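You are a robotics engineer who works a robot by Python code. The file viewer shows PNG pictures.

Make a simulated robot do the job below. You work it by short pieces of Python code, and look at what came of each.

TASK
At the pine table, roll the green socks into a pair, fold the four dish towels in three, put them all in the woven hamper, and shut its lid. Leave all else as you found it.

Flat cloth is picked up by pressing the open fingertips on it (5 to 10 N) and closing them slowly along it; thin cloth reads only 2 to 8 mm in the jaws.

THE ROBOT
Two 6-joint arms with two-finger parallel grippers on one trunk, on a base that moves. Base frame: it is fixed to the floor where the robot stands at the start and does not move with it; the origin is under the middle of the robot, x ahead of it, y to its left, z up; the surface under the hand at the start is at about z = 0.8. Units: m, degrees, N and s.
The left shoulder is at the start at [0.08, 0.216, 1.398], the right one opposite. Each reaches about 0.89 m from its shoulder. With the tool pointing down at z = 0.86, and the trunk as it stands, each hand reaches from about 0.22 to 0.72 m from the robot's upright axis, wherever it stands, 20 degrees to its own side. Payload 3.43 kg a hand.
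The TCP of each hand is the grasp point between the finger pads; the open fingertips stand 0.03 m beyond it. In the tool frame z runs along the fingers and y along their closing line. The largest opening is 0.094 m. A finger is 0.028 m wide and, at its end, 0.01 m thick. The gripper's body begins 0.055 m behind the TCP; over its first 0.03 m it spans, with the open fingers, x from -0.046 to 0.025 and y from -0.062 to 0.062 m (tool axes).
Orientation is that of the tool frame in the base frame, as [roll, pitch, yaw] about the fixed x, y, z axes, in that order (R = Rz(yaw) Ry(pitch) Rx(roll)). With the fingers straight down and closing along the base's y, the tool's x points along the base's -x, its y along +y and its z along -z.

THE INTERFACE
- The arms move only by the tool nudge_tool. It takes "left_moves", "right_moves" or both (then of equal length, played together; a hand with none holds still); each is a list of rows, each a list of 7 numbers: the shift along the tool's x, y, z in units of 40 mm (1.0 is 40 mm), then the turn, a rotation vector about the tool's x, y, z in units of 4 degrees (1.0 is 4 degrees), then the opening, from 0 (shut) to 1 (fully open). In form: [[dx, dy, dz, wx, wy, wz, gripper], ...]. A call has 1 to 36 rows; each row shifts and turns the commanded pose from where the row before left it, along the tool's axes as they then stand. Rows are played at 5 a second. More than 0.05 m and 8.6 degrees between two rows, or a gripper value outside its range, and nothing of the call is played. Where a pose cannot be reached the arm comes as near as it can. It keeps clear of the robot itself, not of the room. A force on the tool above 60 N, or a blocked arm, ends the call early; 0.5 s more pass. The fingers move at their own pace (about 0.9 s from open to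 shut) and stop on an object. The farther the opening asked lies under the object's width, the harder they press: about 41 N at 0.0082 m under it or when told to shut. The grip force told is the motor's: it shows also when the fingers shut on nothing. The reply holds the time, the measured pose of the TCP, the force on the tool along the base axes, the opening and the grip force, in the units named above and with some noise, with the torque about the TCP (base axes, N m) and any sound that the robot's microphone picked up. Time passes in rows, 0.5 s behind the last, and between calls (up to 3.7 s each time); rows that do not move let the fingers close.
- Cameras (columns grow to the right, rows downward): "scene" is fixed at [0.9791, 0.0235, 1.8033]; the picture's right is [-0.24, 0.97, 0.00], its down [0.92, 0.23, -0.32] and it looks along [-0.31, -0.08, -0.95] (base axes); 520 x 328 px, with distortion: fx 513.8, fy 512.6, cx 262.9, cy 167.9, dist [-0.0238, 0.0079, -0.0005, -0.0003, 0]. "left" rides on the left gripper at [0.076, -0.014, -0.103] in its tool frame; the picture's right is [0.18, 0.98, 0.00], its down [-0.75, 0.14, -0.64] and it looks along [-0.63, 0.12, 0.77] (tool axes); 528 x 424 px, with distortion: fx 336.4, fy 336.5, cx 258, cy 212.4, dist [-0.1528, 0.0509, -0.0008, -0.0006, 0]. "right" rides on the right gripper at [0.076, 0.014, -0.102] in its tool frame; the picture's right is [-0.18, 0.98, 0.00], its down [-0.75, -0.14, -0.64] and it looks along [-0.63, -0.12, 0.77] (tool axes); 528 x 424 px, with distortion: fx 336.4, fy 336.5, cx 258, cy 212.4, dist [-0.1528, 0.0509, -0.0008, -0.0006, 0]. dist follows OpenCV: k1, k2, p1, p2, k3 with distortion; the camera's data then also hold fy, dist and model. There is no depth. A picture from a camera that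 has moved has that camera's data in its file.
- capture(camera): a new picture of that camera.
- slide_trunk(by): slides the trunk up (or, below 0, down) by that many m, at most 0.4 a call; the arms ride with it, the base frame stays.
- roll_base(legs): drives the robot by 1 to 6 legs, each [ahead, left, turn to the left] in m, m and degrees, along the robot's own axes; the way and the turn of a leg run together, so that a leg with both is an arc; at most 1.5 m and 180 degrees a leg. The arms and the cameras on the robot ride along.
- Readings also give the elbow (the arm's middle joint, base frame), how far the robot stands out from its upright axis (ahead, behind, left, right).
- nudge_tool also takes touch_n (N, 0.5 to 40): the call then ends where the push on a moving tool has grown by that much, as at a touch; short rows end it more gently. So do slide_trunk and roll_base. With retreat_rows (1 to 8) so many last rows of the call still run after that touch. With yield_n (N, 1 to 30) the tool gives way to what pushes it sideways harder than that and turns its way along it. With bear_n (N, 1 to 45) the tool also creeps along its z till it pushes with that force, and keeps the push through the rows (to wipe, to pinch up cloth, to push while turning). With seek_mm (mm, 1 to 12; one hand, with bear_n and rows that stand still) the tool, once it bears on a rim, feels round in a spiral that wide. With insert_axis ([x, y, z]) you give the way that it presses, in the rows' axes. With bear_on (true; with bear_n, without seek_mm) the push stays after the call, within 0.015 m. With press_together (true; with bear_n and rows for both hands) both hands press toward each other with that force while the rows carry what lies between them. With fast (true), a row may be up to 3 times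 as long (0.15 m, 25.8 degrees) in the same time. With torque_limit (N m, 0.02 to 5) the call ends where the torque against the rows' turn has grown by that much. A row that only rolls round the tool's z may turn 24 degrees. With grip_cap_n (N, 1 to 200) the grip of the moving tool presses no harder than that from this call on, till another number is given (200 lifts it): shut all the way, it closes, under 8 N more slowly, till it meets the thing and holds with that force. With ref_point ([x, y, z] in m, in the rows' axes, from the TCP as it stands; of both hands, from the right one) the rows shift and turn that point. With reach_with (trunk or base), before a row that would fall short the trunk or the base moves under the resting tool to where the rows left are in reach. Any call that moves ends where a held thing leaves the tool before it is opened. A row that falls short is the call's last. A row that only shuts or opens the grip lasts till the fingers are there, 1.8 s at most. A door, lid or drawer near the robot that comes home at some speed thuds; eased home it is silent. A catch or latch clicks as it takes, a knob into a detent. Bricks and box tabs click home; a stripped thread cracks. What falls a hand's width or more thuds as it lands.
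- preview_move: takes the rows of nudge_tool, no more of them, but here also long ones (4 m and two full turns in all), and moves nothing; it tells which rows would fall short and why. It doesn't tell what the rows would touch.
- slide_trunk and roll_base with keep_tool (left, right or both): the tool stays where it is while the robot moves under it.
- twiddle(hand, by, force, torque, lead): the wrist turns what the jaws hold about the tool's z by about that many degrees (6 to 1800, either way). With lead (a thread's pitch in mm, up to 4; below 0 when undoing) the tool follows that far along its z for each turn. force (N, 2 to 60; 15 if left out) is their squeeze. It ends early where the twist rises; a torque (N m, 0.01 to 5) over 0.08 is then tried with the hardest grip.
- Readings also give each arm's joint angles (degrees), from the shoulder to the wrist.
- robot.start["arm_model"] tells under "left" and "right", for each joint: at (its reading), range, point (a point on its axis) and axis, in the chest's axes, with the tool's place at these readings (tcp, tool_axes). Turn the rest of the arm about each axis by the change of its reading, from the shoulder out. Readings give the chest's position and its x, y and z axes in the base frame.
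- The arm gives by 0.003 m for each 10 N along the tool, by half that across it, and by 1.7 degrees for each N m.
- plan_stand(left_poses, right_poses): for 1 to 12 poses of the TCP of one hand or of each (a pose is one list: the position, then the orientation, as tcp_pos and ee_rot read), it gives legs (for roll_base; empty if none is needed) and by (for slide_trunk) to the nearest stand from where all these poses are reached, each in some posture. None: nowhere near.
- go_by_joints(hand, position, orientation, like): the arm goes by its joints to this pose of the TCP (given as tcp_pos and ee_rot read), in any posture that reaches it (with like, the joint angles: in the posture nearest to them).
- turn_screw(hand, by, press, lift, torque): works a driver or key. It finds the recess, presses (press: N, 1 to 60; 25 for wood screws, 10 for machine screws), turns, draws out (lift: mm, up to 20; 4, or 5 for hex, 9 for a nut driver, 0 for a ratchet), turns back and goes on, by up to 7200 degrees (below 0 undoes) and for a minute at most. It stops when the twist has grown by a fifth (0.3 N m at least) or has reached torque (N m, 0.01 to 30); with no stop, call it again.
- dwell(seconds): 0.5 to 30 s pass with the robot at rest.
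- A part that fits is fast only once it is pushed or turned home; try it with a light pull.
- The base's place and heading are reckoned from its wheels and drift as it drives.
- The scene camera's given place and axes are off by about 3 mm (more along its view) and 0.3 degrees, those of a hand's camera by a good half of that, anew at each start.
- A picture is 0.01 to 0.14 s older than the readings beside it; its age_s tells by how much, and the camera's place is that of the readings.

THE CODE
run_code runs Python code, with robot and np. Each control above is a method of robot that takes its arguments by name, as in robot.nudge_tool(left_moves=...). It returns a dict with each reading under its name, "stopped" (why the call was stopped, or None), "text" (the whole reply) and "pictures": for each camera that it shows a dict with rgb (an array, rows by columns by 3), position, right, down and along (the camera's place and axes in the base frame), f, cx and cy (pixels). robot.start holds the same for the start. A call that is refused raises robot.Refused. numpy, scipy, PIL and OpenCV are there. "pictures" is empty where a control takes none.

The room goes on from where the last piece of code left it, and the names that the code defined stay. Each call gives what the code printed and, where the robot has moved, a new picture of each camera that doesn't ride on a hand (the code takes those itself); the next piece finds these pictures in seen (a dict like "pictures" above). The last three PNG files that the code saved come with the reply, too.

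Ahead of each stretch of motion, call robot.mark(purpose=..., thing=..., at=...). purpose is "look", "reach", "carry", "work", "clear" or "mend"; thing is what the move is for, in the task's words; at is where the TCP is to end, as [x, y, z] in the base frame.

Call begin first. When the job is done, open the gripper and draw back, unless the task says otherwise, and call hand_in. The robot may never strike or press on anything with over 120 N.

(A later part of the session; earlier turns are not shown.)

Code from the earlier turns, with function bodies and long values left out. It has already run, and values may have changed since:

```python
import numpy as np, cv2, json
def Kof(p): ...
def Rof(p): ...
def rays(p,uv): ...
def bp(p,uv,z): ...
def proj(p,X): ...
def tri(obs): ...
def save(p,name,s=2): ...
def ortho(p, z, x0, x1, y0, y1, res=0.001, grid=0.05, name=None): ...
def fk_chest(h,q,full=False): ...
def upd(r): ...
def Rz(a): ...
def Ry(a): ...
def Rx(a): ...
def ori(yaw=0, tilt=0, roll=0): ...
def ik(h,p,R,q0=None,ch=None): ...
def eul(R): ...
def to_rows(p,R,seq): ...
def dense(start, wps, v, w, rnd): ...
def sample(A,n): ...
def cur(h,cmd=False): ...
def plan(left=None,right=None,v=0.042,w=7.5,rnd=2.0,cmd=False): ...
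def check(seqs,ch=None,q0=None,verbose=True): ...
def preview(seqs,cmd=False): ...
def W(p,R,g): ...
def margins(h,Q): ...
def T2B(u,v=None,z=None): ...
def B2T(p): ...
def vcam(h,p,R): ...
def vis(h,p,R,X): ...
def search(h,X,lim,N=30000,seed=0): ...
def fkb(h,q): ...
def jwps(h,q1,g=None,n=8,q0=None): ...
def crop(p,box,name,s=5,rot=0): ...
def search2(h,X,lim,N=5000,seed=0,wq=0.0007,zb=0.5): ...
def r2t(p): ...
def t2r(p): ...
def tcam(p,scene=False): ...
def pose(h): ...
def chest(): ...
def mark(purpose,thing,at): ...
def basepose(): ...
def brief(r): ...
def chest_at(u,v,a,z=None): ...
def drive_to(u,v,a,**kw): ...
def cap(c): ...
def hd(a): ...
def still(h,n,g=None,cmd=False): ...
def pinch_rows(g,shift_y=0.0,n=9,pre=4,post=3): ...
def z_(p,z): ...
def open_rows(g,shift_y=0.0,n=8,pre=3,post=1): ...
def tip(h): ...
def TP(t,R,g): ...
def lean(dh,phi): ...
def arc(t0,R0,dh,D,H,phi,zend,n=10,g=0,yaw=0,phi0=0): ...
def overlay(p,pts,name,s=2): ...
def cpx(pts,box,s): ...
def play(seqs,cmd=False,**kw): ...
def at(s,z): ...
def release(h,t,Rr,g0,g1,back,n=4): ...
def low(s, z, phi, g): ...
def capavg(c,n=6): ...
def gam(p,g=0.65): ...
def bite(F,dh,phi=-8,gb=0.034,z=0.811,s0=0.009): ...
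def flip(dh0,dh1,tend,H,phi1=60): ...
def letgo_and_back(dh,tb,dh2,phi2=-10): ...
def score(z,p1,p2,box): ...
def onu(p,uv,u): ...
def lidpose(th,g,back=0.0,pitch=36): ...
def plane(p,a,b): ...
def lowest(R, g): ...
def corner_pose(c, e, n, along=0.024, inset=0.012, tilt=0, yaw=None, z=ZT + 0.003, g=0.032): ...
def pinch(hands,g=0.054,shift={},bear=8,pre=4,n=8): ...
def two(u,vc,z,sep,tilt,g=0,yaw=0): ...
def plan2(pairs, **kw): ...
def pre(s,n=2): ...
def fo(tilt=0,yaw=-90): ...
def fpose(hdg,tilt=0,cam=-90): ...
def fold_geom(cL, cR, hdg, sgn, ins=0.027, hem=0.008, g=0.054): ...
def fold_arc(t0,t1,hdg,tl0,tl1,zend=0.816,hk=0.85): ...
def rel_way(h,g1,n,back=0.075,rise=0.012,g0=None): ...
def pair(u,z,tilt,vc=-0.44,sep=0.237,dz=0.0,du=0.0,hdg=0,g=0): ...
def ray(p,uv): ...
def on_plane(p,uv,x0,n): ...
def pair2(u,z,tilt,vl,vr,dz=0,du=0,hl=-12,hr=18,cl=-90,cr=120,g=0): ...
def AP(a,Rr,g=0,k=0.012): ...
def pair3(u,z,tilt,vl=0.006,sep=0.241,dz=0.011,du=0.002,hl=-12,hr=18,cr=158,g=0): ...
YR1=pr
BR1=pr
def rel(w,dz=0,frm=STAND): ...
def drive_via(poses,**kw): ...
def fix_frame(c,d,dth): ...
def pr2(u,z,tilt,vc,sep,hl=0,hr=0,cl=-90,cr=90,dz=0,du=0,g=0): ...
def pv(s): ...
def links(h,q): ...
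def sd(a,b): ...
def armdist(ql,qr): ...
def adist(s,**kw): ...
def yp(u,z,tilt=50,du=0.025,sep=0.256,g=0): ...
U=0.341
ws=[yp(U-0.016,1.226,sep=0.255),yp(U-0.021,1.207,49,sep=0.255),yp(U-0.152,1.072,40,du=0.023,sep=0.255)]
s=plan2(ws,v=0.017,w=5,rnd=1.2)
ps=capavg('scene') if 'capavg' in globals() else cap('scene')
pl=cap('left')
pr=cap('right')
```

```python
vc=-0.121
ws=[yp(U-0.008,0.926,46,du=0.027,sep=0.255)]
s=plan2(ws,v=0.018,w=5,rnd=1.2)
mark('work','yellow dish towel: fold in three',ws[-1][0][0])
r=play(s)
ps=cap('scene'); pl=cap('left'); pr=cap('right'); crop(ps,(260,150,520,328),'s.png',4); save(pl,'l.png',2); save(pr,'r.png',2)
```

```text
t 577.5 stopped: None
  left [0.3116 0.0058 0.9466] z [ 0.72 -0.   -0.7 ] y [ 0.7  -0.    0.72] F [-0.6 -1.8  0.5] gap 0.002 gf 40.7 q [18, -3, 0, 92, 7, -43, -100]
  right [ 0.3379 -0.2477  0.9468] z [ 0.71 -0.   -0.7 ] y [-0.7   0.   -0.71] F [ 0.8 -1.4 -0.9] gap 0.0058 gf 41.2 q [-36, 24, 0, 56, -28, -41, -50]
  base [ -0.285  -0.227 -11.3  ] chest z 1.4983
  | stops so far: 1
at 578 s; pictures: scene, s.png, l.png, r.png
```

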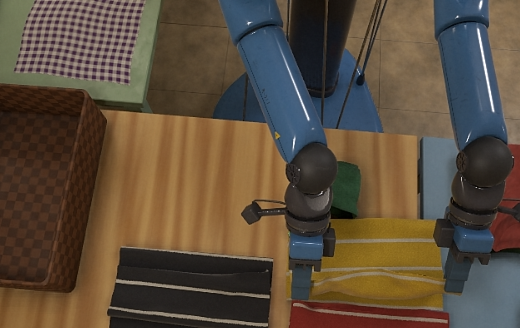

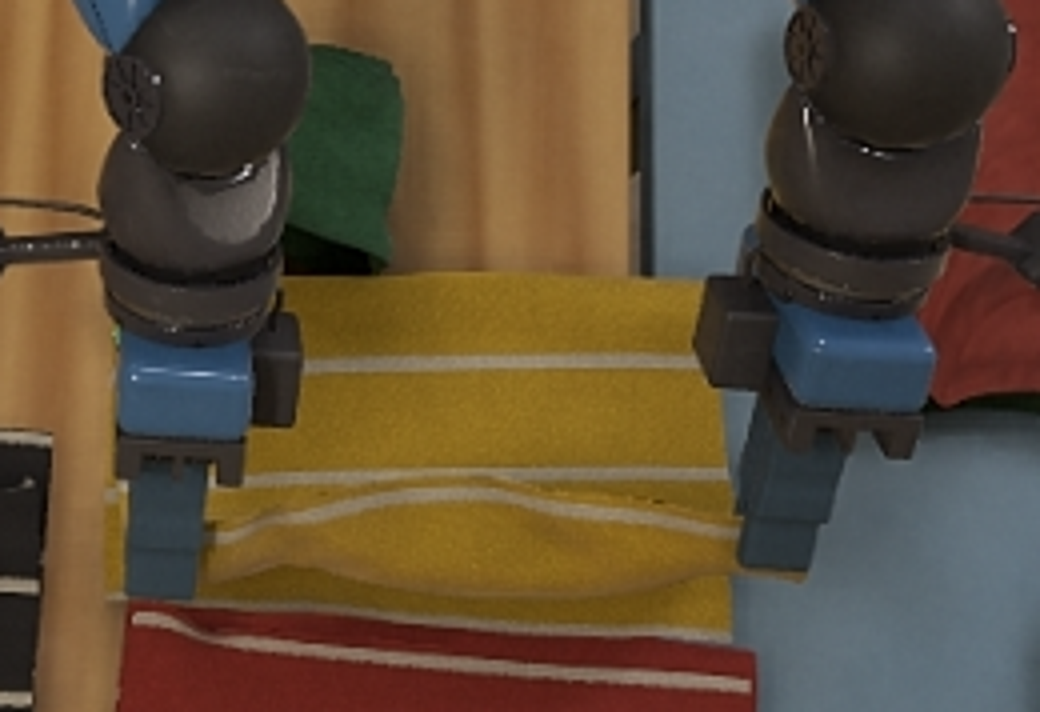

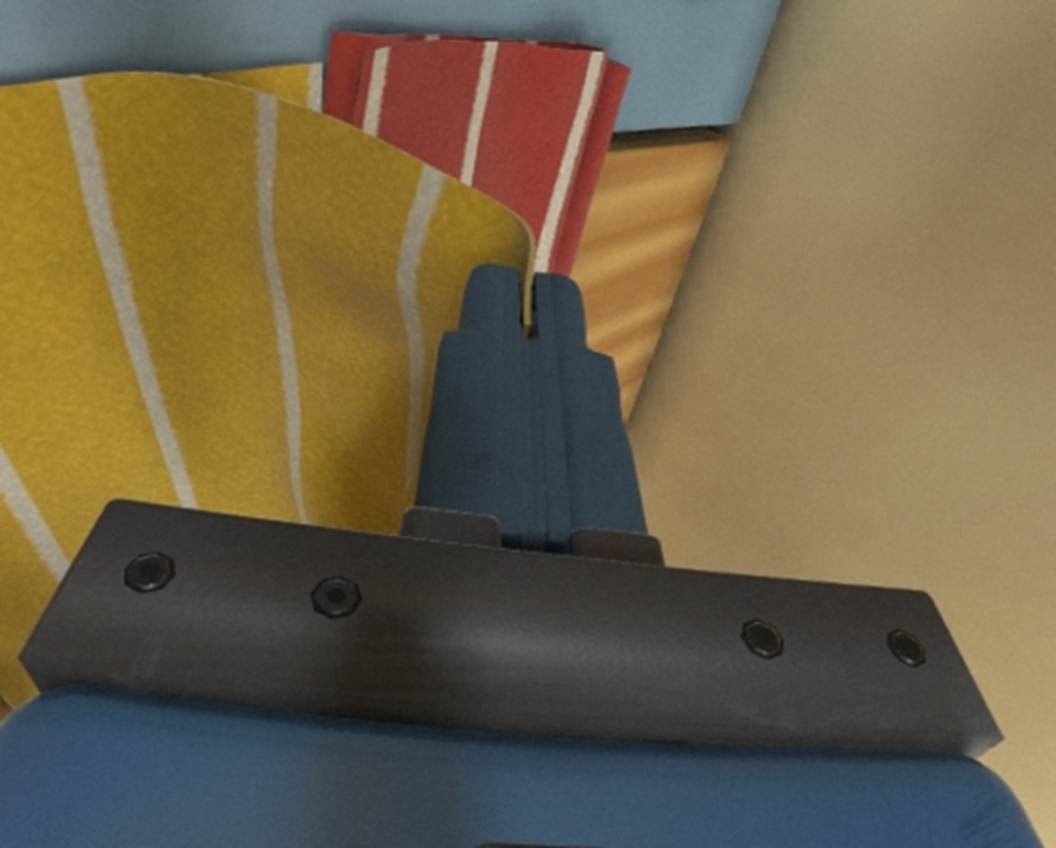

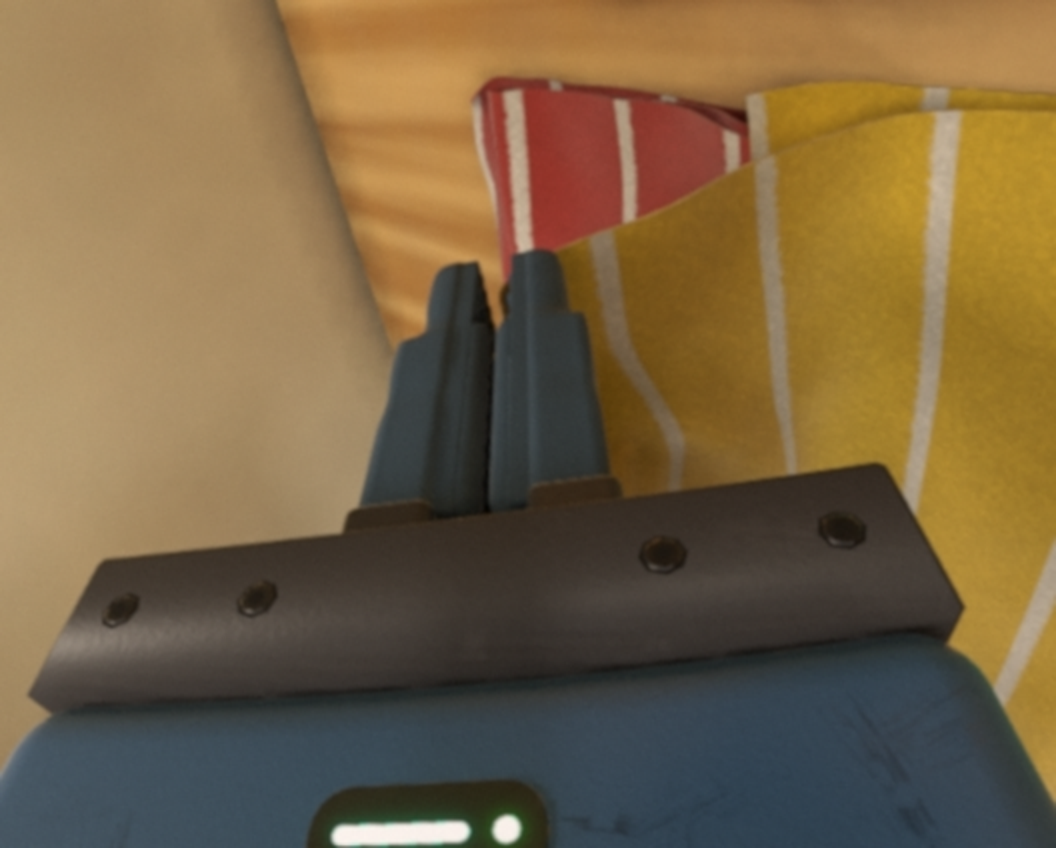

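```python
ps=capavg('scene')
o=ortho(ps,0.808,0.15,0.42,-0.32,0.08,res=0.0004,grid=0.05,name='s.png')
```

```text
at 578 s; pictures: s.png
```

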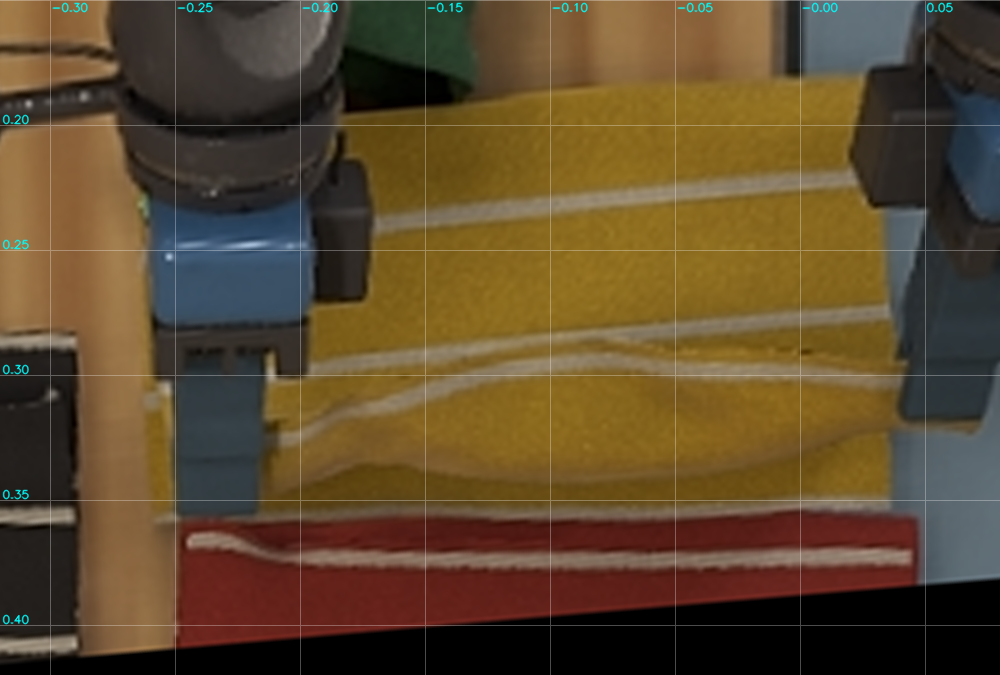

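```python
ws=[yp(0.385,0.932,48,du=0.026,sep=0.255)]
s=plan2(ws,v=0.009,w=5,rnd=1.2)
mark('work','yellow dish towel: fold in three',ws[-1][0][0])
r=play(s)
ps=capavg('scene'); pl=cap('left'); pr=cap('right'); o=ortho(ps,0.808,0.15,0.42,-0.32,0.08,res=0.0004,grid=0.05,name='s.png'); save(pl,'l.png',1); save(pr,'r.png',1)
```

```text
t 579.4 stopped: None
  left [0.3624 0.0059 0.9525] z [ 0.74  0.   -0.67] y [ 0.67 -0.    0.74] F [ 0.  -3.2 -0.4] gap 0.002 gf 40.7 q [17, 4, 0, 84, 6, -40, -98]
  right [ 0.3884 -0.2484  0.9527] z [ 0.74  0.   -0.67] y [-0.67 -0.   -0.74] F [-0.7 -1.6 -1.2] gap 0.0058 gf 40.5 q [-34, 34, 0, 39, -33, -31, -45]
  base [ -0.285  -0.227 -11.3  ] chest z 1.4983
  | stops so far: 1
at 580 s; pictures: scene, s.png, l.png, r.png
```

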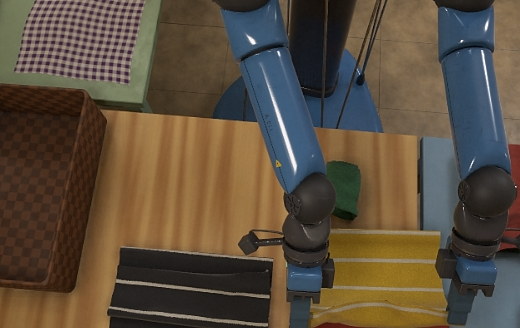

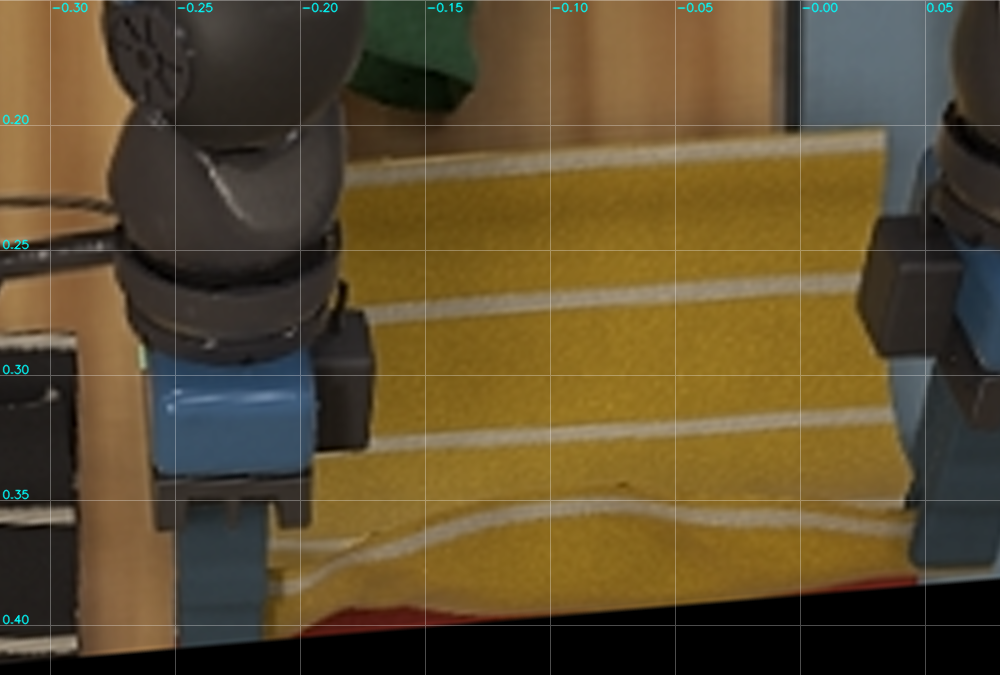

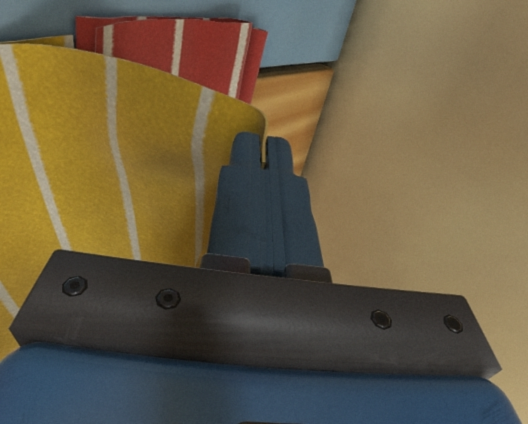

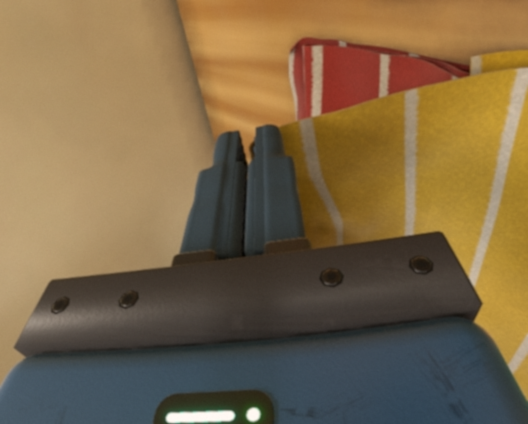

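```python
ws=[yp(0.335,0.932,48,du=0.030,sep=0.255),yp(0.248,0.841,50,du=0.022,sep=0.255),yp(0.226,0.823,52,du=0.018,sep=0.255)]
s=plan2(ws,v=0.016,w=5,rnd=1.2); check(s)
mark('work','yellow dish towel: fold in three',ws[-1][0][0])
r=play(s)
ps=capavg('scene'); pl=cap('left'); pr=cap('right'); o=ortho(ps,0.812,0.15,0.42,-0.32,0.08,res=0.0004,grid=0.05,name='s.png'); save(pl,'l.png',2); save(pr,'r.png',2)
```

```text
left 15 rows; worst err 0.0000 at 11 qmin [  17.  -15.    0.   80.    6.  -41. -128.] qmax [ 21.   3.   0.  92.  32. -15. -99.] end [  21.  -15.    0.   80.   32.  -15. -128.]
right 15 rows; worst err 0.0000 at 2 qmin [-45.  11.   0.  41. -62. -38. -48.] qmax [-34.  33.   0.  57. -30. -30.  -9.] end [-45.  11.   0.  50. -62. -30.  -9.]
t 583.3 stopped: None
  left [0.2027 0.0075 0.8406] z [ 0.79  0.   -0.62] y [0.62 0.   0.79] F [ 3.1 -3.  -0.5] gap 0.002 gf 41.0 q [22, -15, 0, 79, 33, -15, -128]
  right [ 0.2211 -0.2486  0.8402] z [ 0.79 -0.   -0.61] y [-0.61  0.   -0.79] F [1.2 0.1 0.2] gap 0.0058 gf 40.9 q [-45, 12, 0, 50, -63, -30, -8]
  base [ -0.285  -0.227 -11.3  ] chest z 1.4983
  | stops so far: 1
at 583 s; pictures: scene, s.png, l.png, r.png
```

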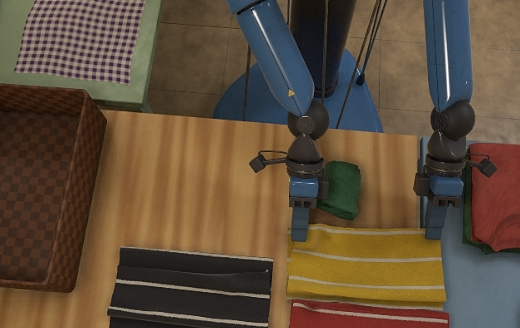

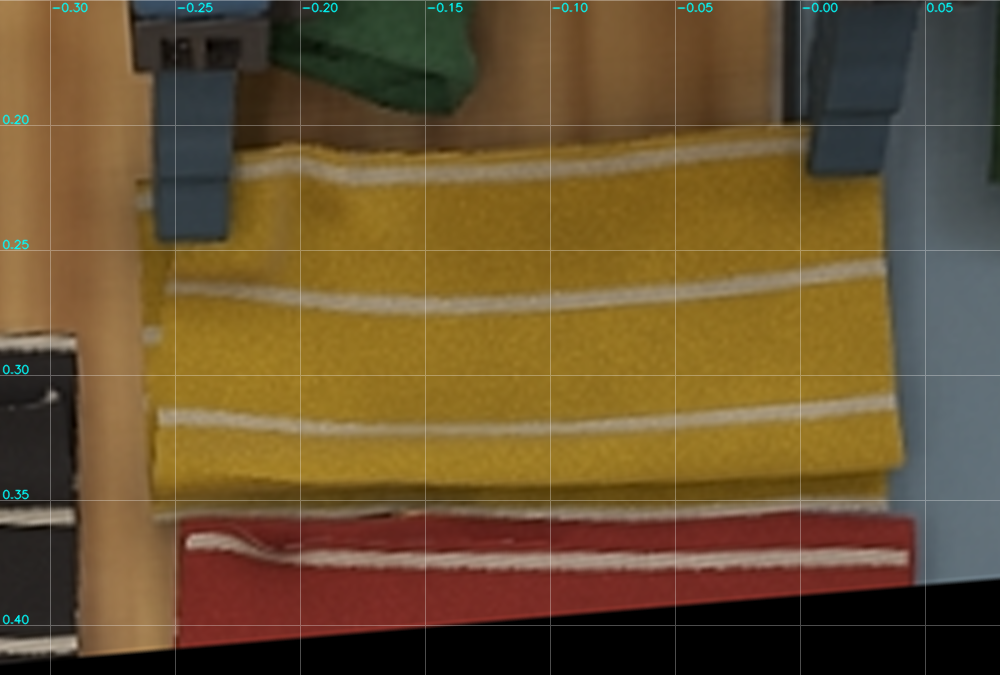

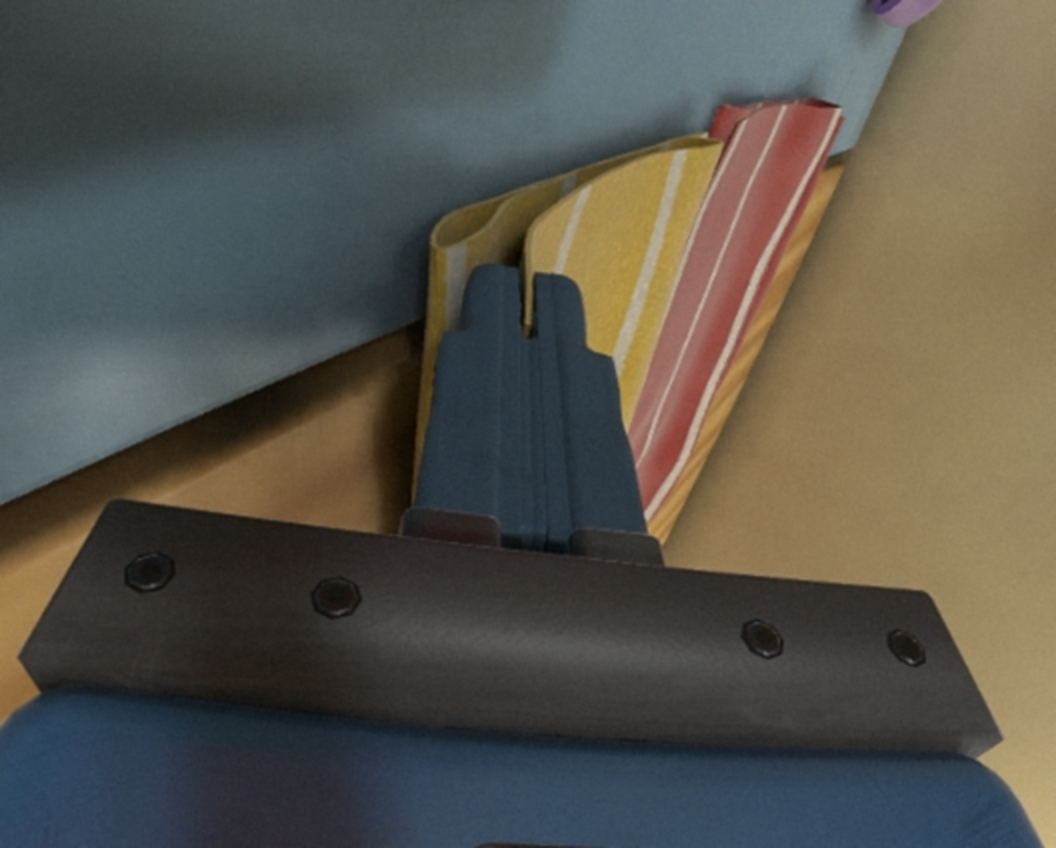

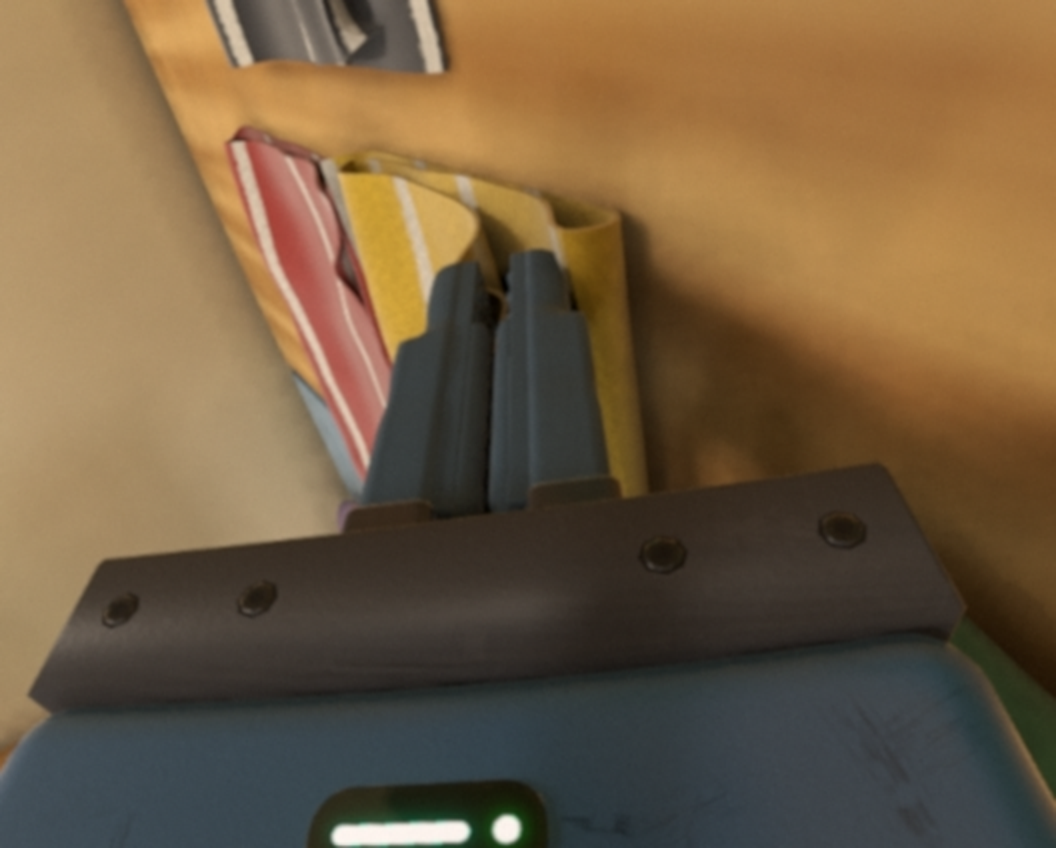

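```python
seq={}
for h in ('left','right'):
    t=tip(h); R=pose(h)[1]; upv=R[:,1]*np.sign(R[2,1])
    a=[TP(t+0.003*upv,R,0.12),TP(t+0.006*upv,R,0.25),TP(t+0.006*upv,R,0.25),TP(t+0.006*upv,R,0.25)]
    w=[TP(t+0.006*upv-0.045*R[:,2],R,0.25),TP(t-0.05*R[:,2]+[0.01,0,0.07],R,0.3)]
    seq[h]=a+list(sample(dense(a[-1],w,0.016,6,1.2),9))
check(seq)
mark('clear','yellow dish towel',seq['left'][-1][0])
r=play(seq)
ps=capavg('scene'); o=ortho(ps,0.812,0.15,0.42,-0.32,0.08,res=0.0004,grid=0.05,name='s.png')
save(BR1,'r.png',2); save(YR1,'l.png',2)
print(BR1['position'],BR1['along'])
```

```text
left 13 rows; worst err 0.0000 at 8 qmin [  21.  -26.    0.   80.   19.  -30. -127.] qmax [  23.  -15.    0.  107.   32.  -15. -113.] end [  23.  -26.    0.  107.   19.  -30. -113.]
right 13 rows; worst err 0.0000 at 8 qmin [-48.  -0.   0.  50. -62. -46. -35.] qmax [-44.  12.   0.  85. -41. -30.  -9.] end [-47.  -0.   0.  85. -41. -46. -35.]
left hand would fall short: row 9, 10, 11, 12, 13 (row 9: the arm would meet the robot's body; short by 0.014 m and 0.0 degrees; no clear posture reaches the last pose from here; it does with the base 0.071 m ahead and 0.071 to the left; it does with the tool turned by [-2.0, 15.0, 0.0] degrees about the base axes; with reach_with the robot looks for a place from which the rows are in reach)
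Traceback (most recent call last):
  File "code213", line 9, in <module>
    r=play(seq)
  File "code38", line 6, in play
    if 'every row is in reach' not in t and not kw.get('force'): print(t); raise RuntimeError('preview')
                                                                           ^^^^^^^^^^^^^^^^^^^^^^^^^^^^^
RuntimeError: preview
at 583 s; pictures: scene
```

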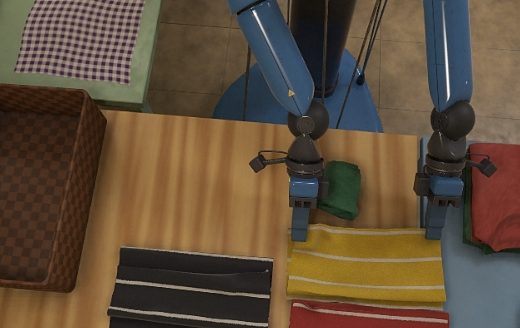

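```python
seq={}
for h,cm in (('left',-90),('right',90)):
    t=tip(h); R=pose(h)[1]; upv=R[:,1]*np.sign(R[2,1])
    a=[TP(t+0.003*upv,R,0.12),TP(t+0.006*upv,R,0.25),TP(t+0.006*upv,R,0.25),TP(t+0.006*upv,R,0.25)]
    w=[TP(t+0.006*upv-0.042*R[:,2],fpose(0,44,cm),0.25),TP(t-0.042*R[:,2]+[0.025,0,0.08],fpose(0,38,cm),0.3)]
    seq[h]=a+list(sample(dense(a[-1],w,0.016,6,1.2),9))
check(seq)
mark('clear','yellow dish towel',seq['left'][-1][0])
r=play(seq)
ps=capavg('scene'); o=ortho(ps,0.812,0.15,0.42,-0.32,0.08,res=0.0004,grid=0.05,name='s.png')
save(BR1,'r.png',2); save(YR1,'l.png',2)
print(BR1['position'],BR1['along'])
```

```text
left 13 rows; worst err 0.0000 at 4 qmin [  20.  -20.    0.   80.    7.  -54. -127.] qmax [  22.  -15.    0.  109.   32.  -15. -101.] end [  20.  -18.    0.  109.    7.  -54. -101.]
right 13 rows; worst err 0.0000 at 6 qmin [-45.   5.   0.  50. -62. -59. -53.] qmax [-42.  12.   0.  84. -22. -30.  -9.] end [-42.   7.   0.  84. -22. -59. -53.]
t 586.4 stopped: None
  left [0.1995 0.0073 0.9515] z [ 0.62 -0.   -0.78] y [0.78 0.   0.62] F [-0.2 -2.9 -2.2] gap 0.027 gf 0.1 q [20, -18, 0, 109, 7, -54, -101]
  right [ 0.2182 -0.2478  0.9514] z [ 0.62  0.   -0.79] y [-0.79 -0.   -0.62] F [ 1.1 -0.6 -2.6] gap 0.0267 gf 0.0 q [-42, 7, 0, 84, -22, -59, -53]
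  base [ -0.285  -0.227 -11.3  ] chest z 1.4983
  | stops so far: 1
[-1.0509 -0.6491  1.222 ] [ 0.2628 -0.1704 -0.9497]
at 586 s; pictures: scene, s.png, r.png, l.png
```

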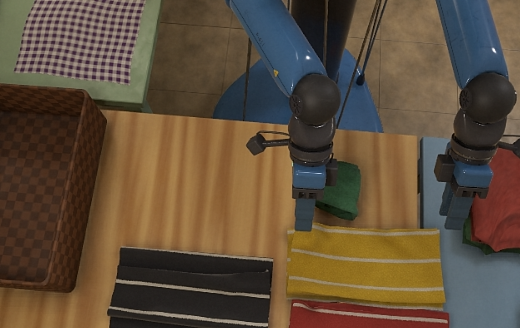

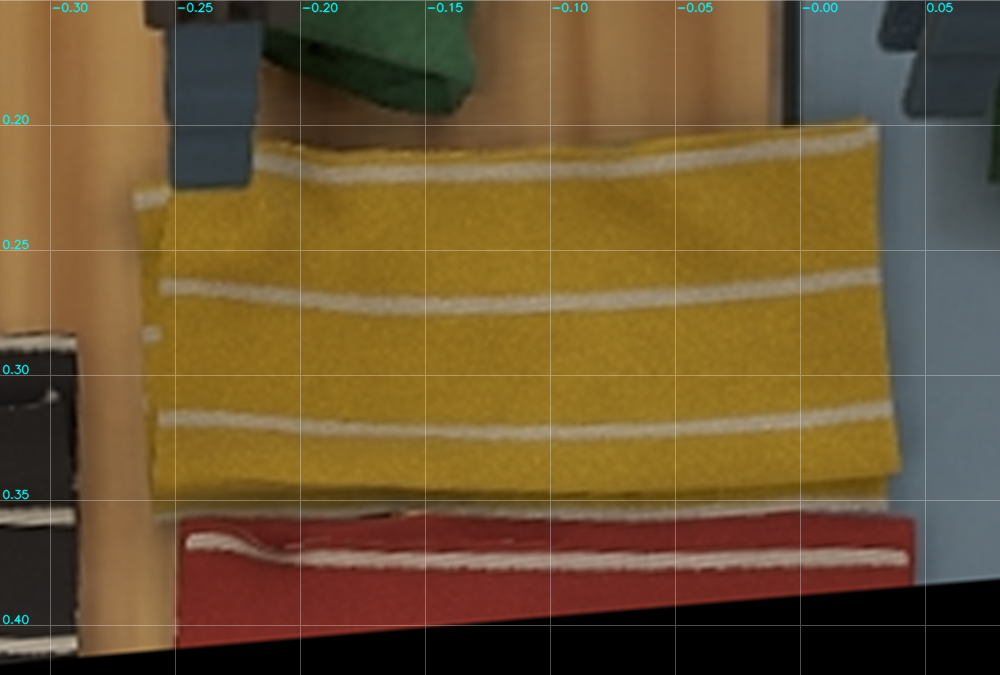

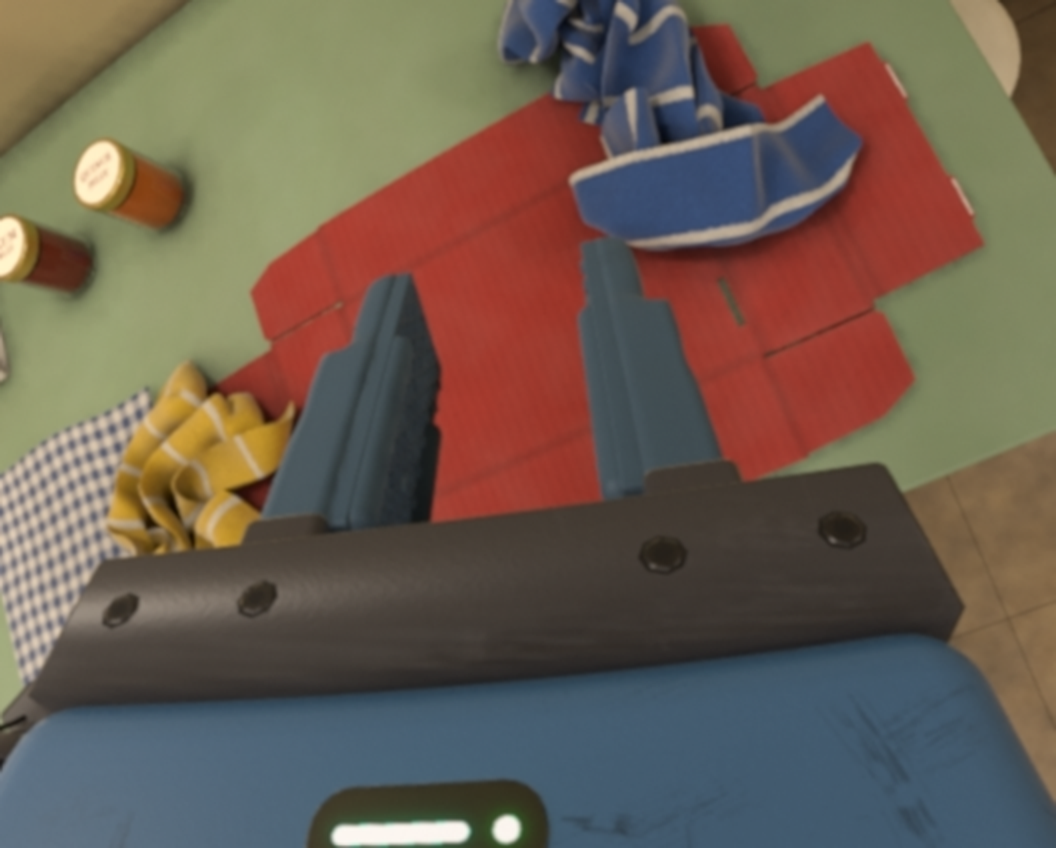

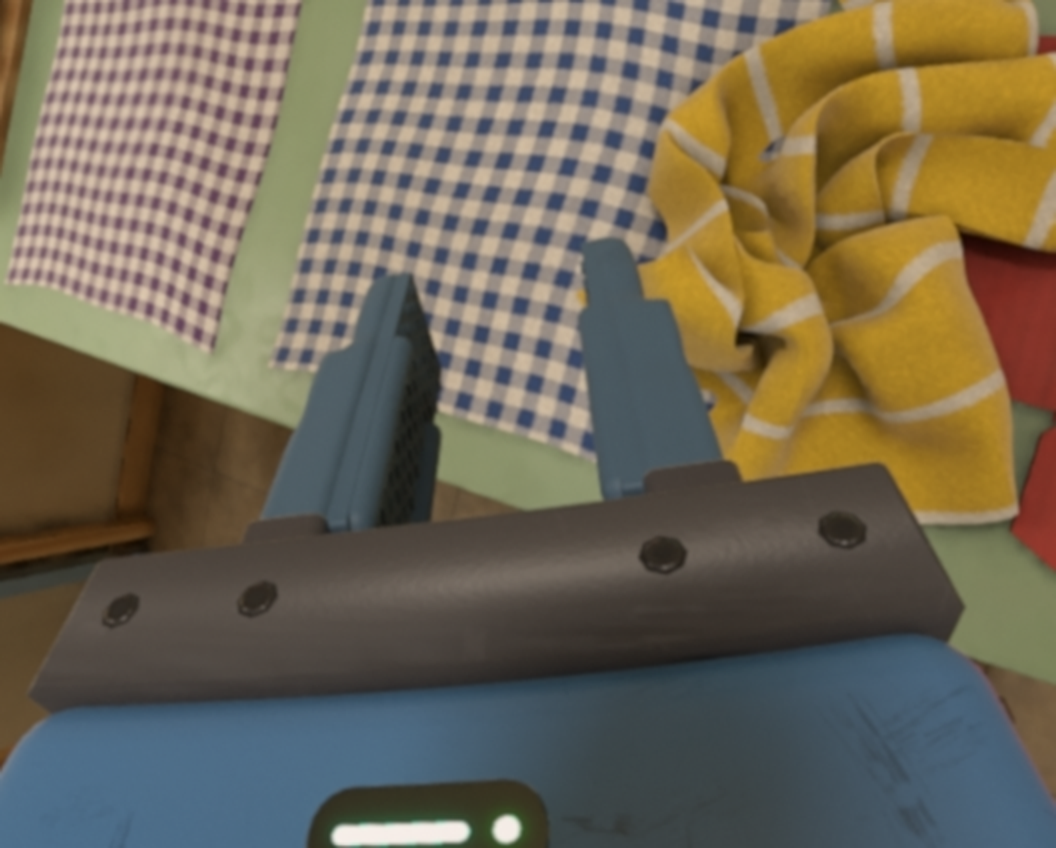

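```python
o=ortho(BR1,0.82,-1.35,-0.85,-1.1,-0.6,res=0.0005,grid=0.05,name='s.png')
print(bp(BR1,[(286,90),(411,48),(431,70),(378,65),(380,105)],0.83).round(3))
```

```text
[[-1.036 -0.844  0.83 ]
 [-1.188 -0.818  0.83 ]
 [-1.195 -0.783  0.83 ]
 [-1.146 -0.818  0.83 ]
 [-1.126 -0.773  0.83 ]]
at 586 s; pictures: s.png
```

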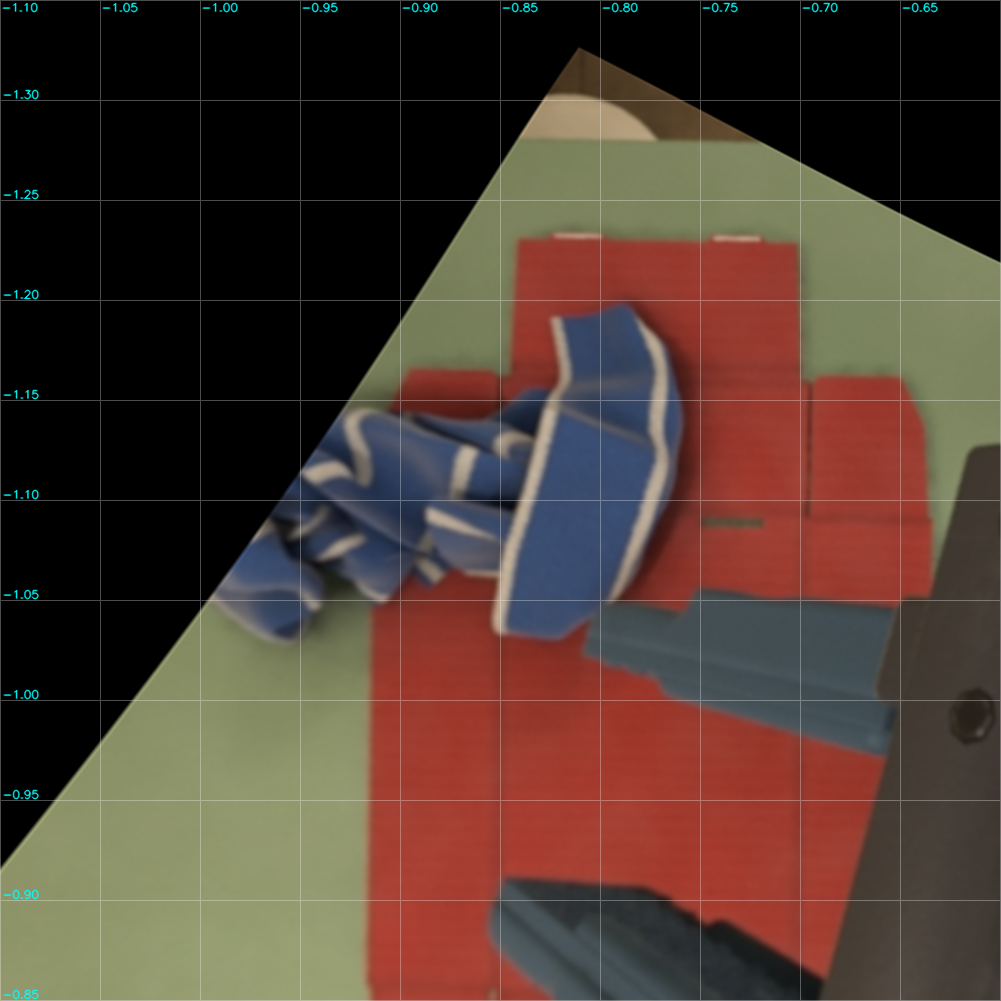

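```python
mark('reach','blue dish towel',[-1.185,-0.822,0.95])
r=drive_via([(-0.54,-0.19,-44),(-1.02,-0.27,-85)])
print(r['text'][:400])
pr=cap('right'); pl=cap('left'); save(pr,'r.png',2); save(pl,'l.png',2)
```

```text
t 591.4 stopped: None
  left [-0.6458 -0.6627  0.9523] z [ 0.18 -0.59 -0.78] y [ 0.23 -0.75  0.62] F [-2.1 -1.8 -0.7] gap 0.027 gf 0.0 q [20, -18, 0, 110, 7, -54, -101]
  right [-0.8846 -0.7553  0.9512] z [ 0.19 -0.59 -0.78] y [-0.23  0.75 -0.62] F [ 1.7 -0.8 -0.8] gap 0.0267 gf 0.1 q [-42, 7, 0, 85, -22, -59, -53]
  base [ -1.011  -0.271 -84.1  ] chest z 1.4983
  | stops so far: 1
time_s: 591.4
left_tcp_pos: [-0.0378, -0.5283, 0.9523]
left_ee_rot: [141.7, 0.0, 25.7]
left_contact_force: [-1.8, -2.1, -0.7]
left_wrist_torque: [0.42, -0.12, 0.28]
left_finger_gap: 0.027
left_finger_force: 0.0
left_joint angles: [20.2, -18.2, 0.0, 109.5, 7.0, -53.5, -101.1]
left_elbow: [-0.271, -0.151, 1.143]
right_tcp_pos: [-0.26, -0.6555, 0.9512]
right_ee_rot: [-141.7, 0.2, -154.2]
right_contac
at 591 s; pictures: scene, r.png, l.png
```

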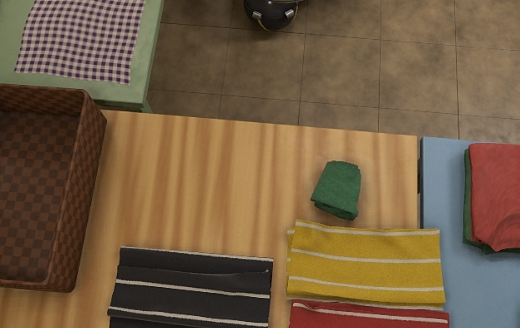

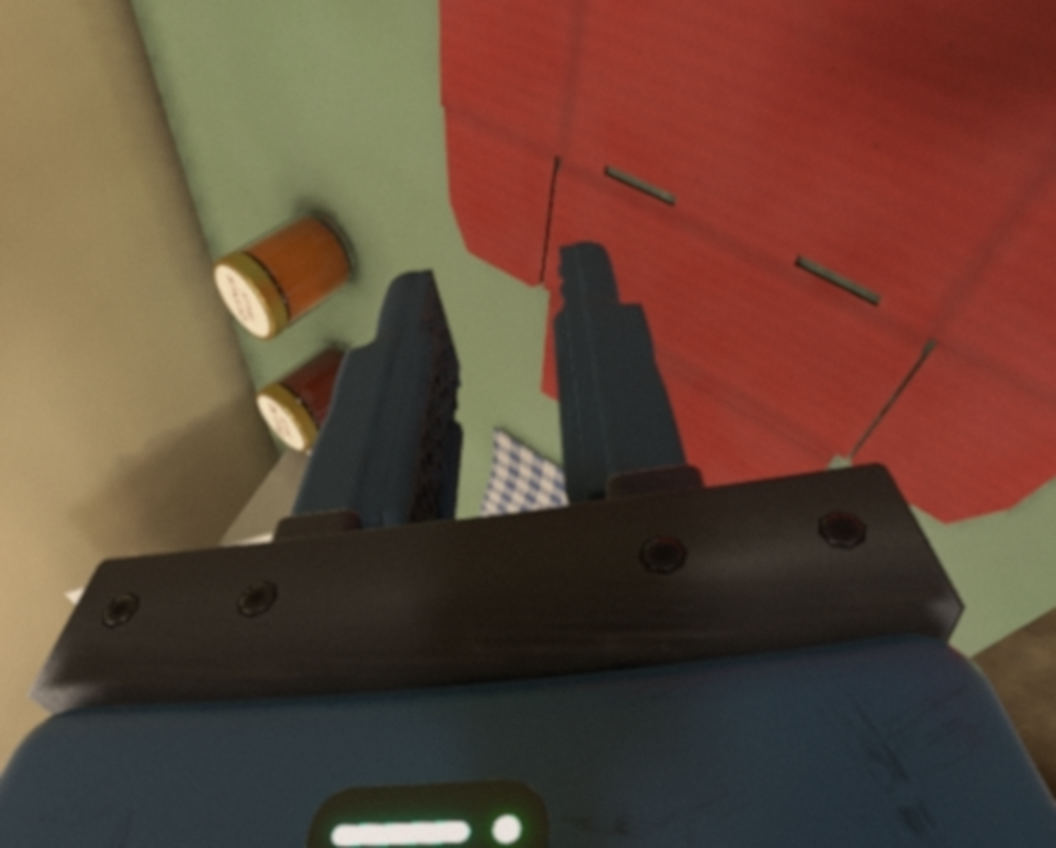

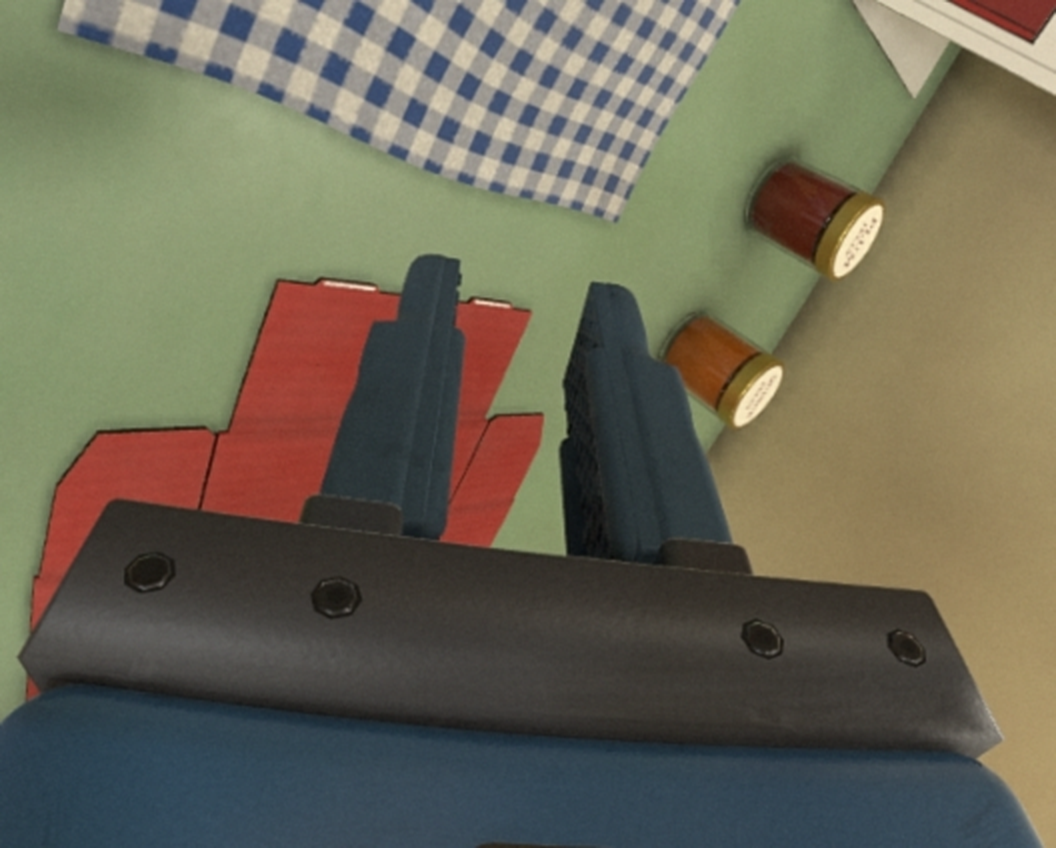

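```python
w=TP([-1.175,-0.815,0.93],fpose(-90,5,90),0.4)
s=plan(right=[w],v=0.04,w=7); check(s)
mark('reach','blue dish towel',w[0])
r=play(s)
BR2=capavg('right'); save(BR2,'r.png',2)
o=ortho(BR2,0.806,-1.28,-0.98,-0.98,-0.68,res=0.0003,grid=0.05,name='s.png')
```

```text
right 10 rows; worst err 0.0000 at 1 qmin [-41.   4.   0.  86. -20. -94. -84.] qmax [  0.  12.   0.  94.  -1. -60. -55.] end [  0.  12.   0.  88.  -1. -94. -84.]
t 594.6 stopped: None
  left [-0.643  -0.6621  0.9516] z [ 0.18 -0.59 -0.78] y [ 0.23 -0.75  0.62] F [-2.7 -2.   0.4] gap 0.027 gf 0.0 q [20, -18, 0, 110, 7, -54, -101]
  right [-1.1735 -0.8118  0.9606] z [-0.   -0.09 -1.  ] y [-0.    1.   -0.09] F [0.5 1.2 0.7] gap 0.0377 gf 0.0 q [0, 11, 0, 88, -1, -94, -85]
  base [ -1.01   -0.271 -84.   ] chest z 1.4983
  | stops so far: 1
at 595 s; pictures: scene, r.png, s.png
```

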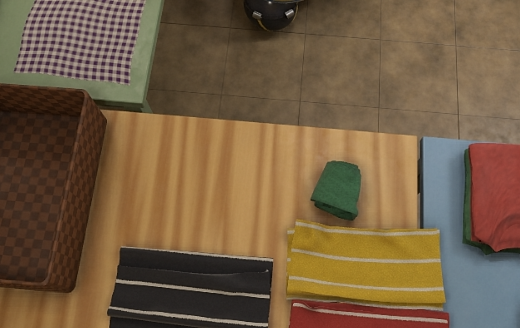

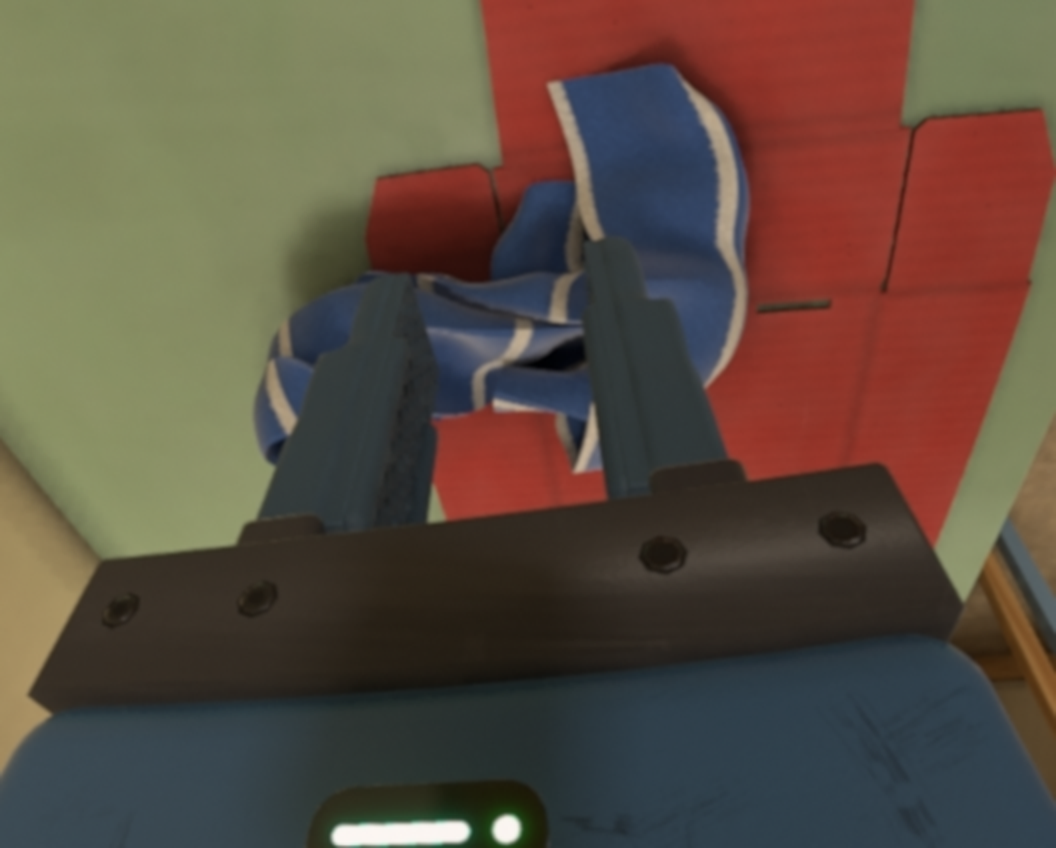

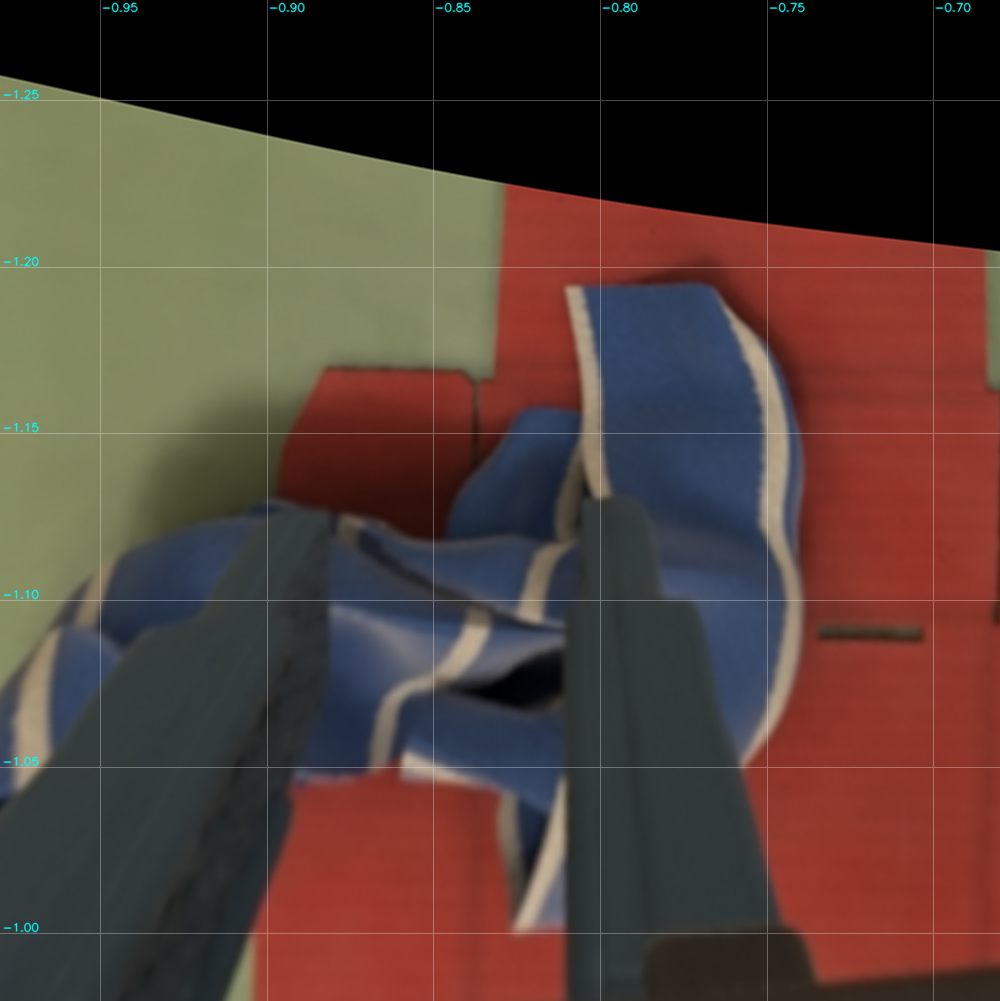

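```python
Rb=fpose(-92,-4,90)
w=TP([-1.188,-0.788,0.838],Rb,0.029/0.094)
s=plan(right=[w],v=0.025,w=5); check(s)
mark('reach','blue dish towel',w[0])
r=play(s)
BR3=capavg('right'); save(BR3,'r.png',2)
crop(BR2,(250,10,400,130),'l.png',6)
```

```text
right 6 rows; worst err 0.0000 at 1 qmin [  0.  12.   0.  66.  -1. -94. -85.] qmax [  2.  15.   0.  87.   0. -85. -85.] end [  2.  15.   0.  66.   0. -85. -85.]
t 596.1 stopped: None
  left [-0.6432 -0.6623  0.9515] z [ 0.18 -0.59 -0.78] y [ 0.23 -0.75  0.62] F [-2.7 -2.   0.4] gap 0.027 gf 0.2 q [20, -18, 0, 110, 7, -54, -101]
  right [-1.1881 -0.7902  0.8678] z [ 0.    0.07 -1.  ] y [0.04 1.   0.07] F [-1.3  0.5  1. ] gap 0.0307 gf 0.1 q [2, 15, 0, 67, 0, -85, -84]
  base [ -1.01   -0.271 -84.   ] chest z 1.4983
  | stops so far: 1
at 596 s; pictures: scene, r.png, l.png
```

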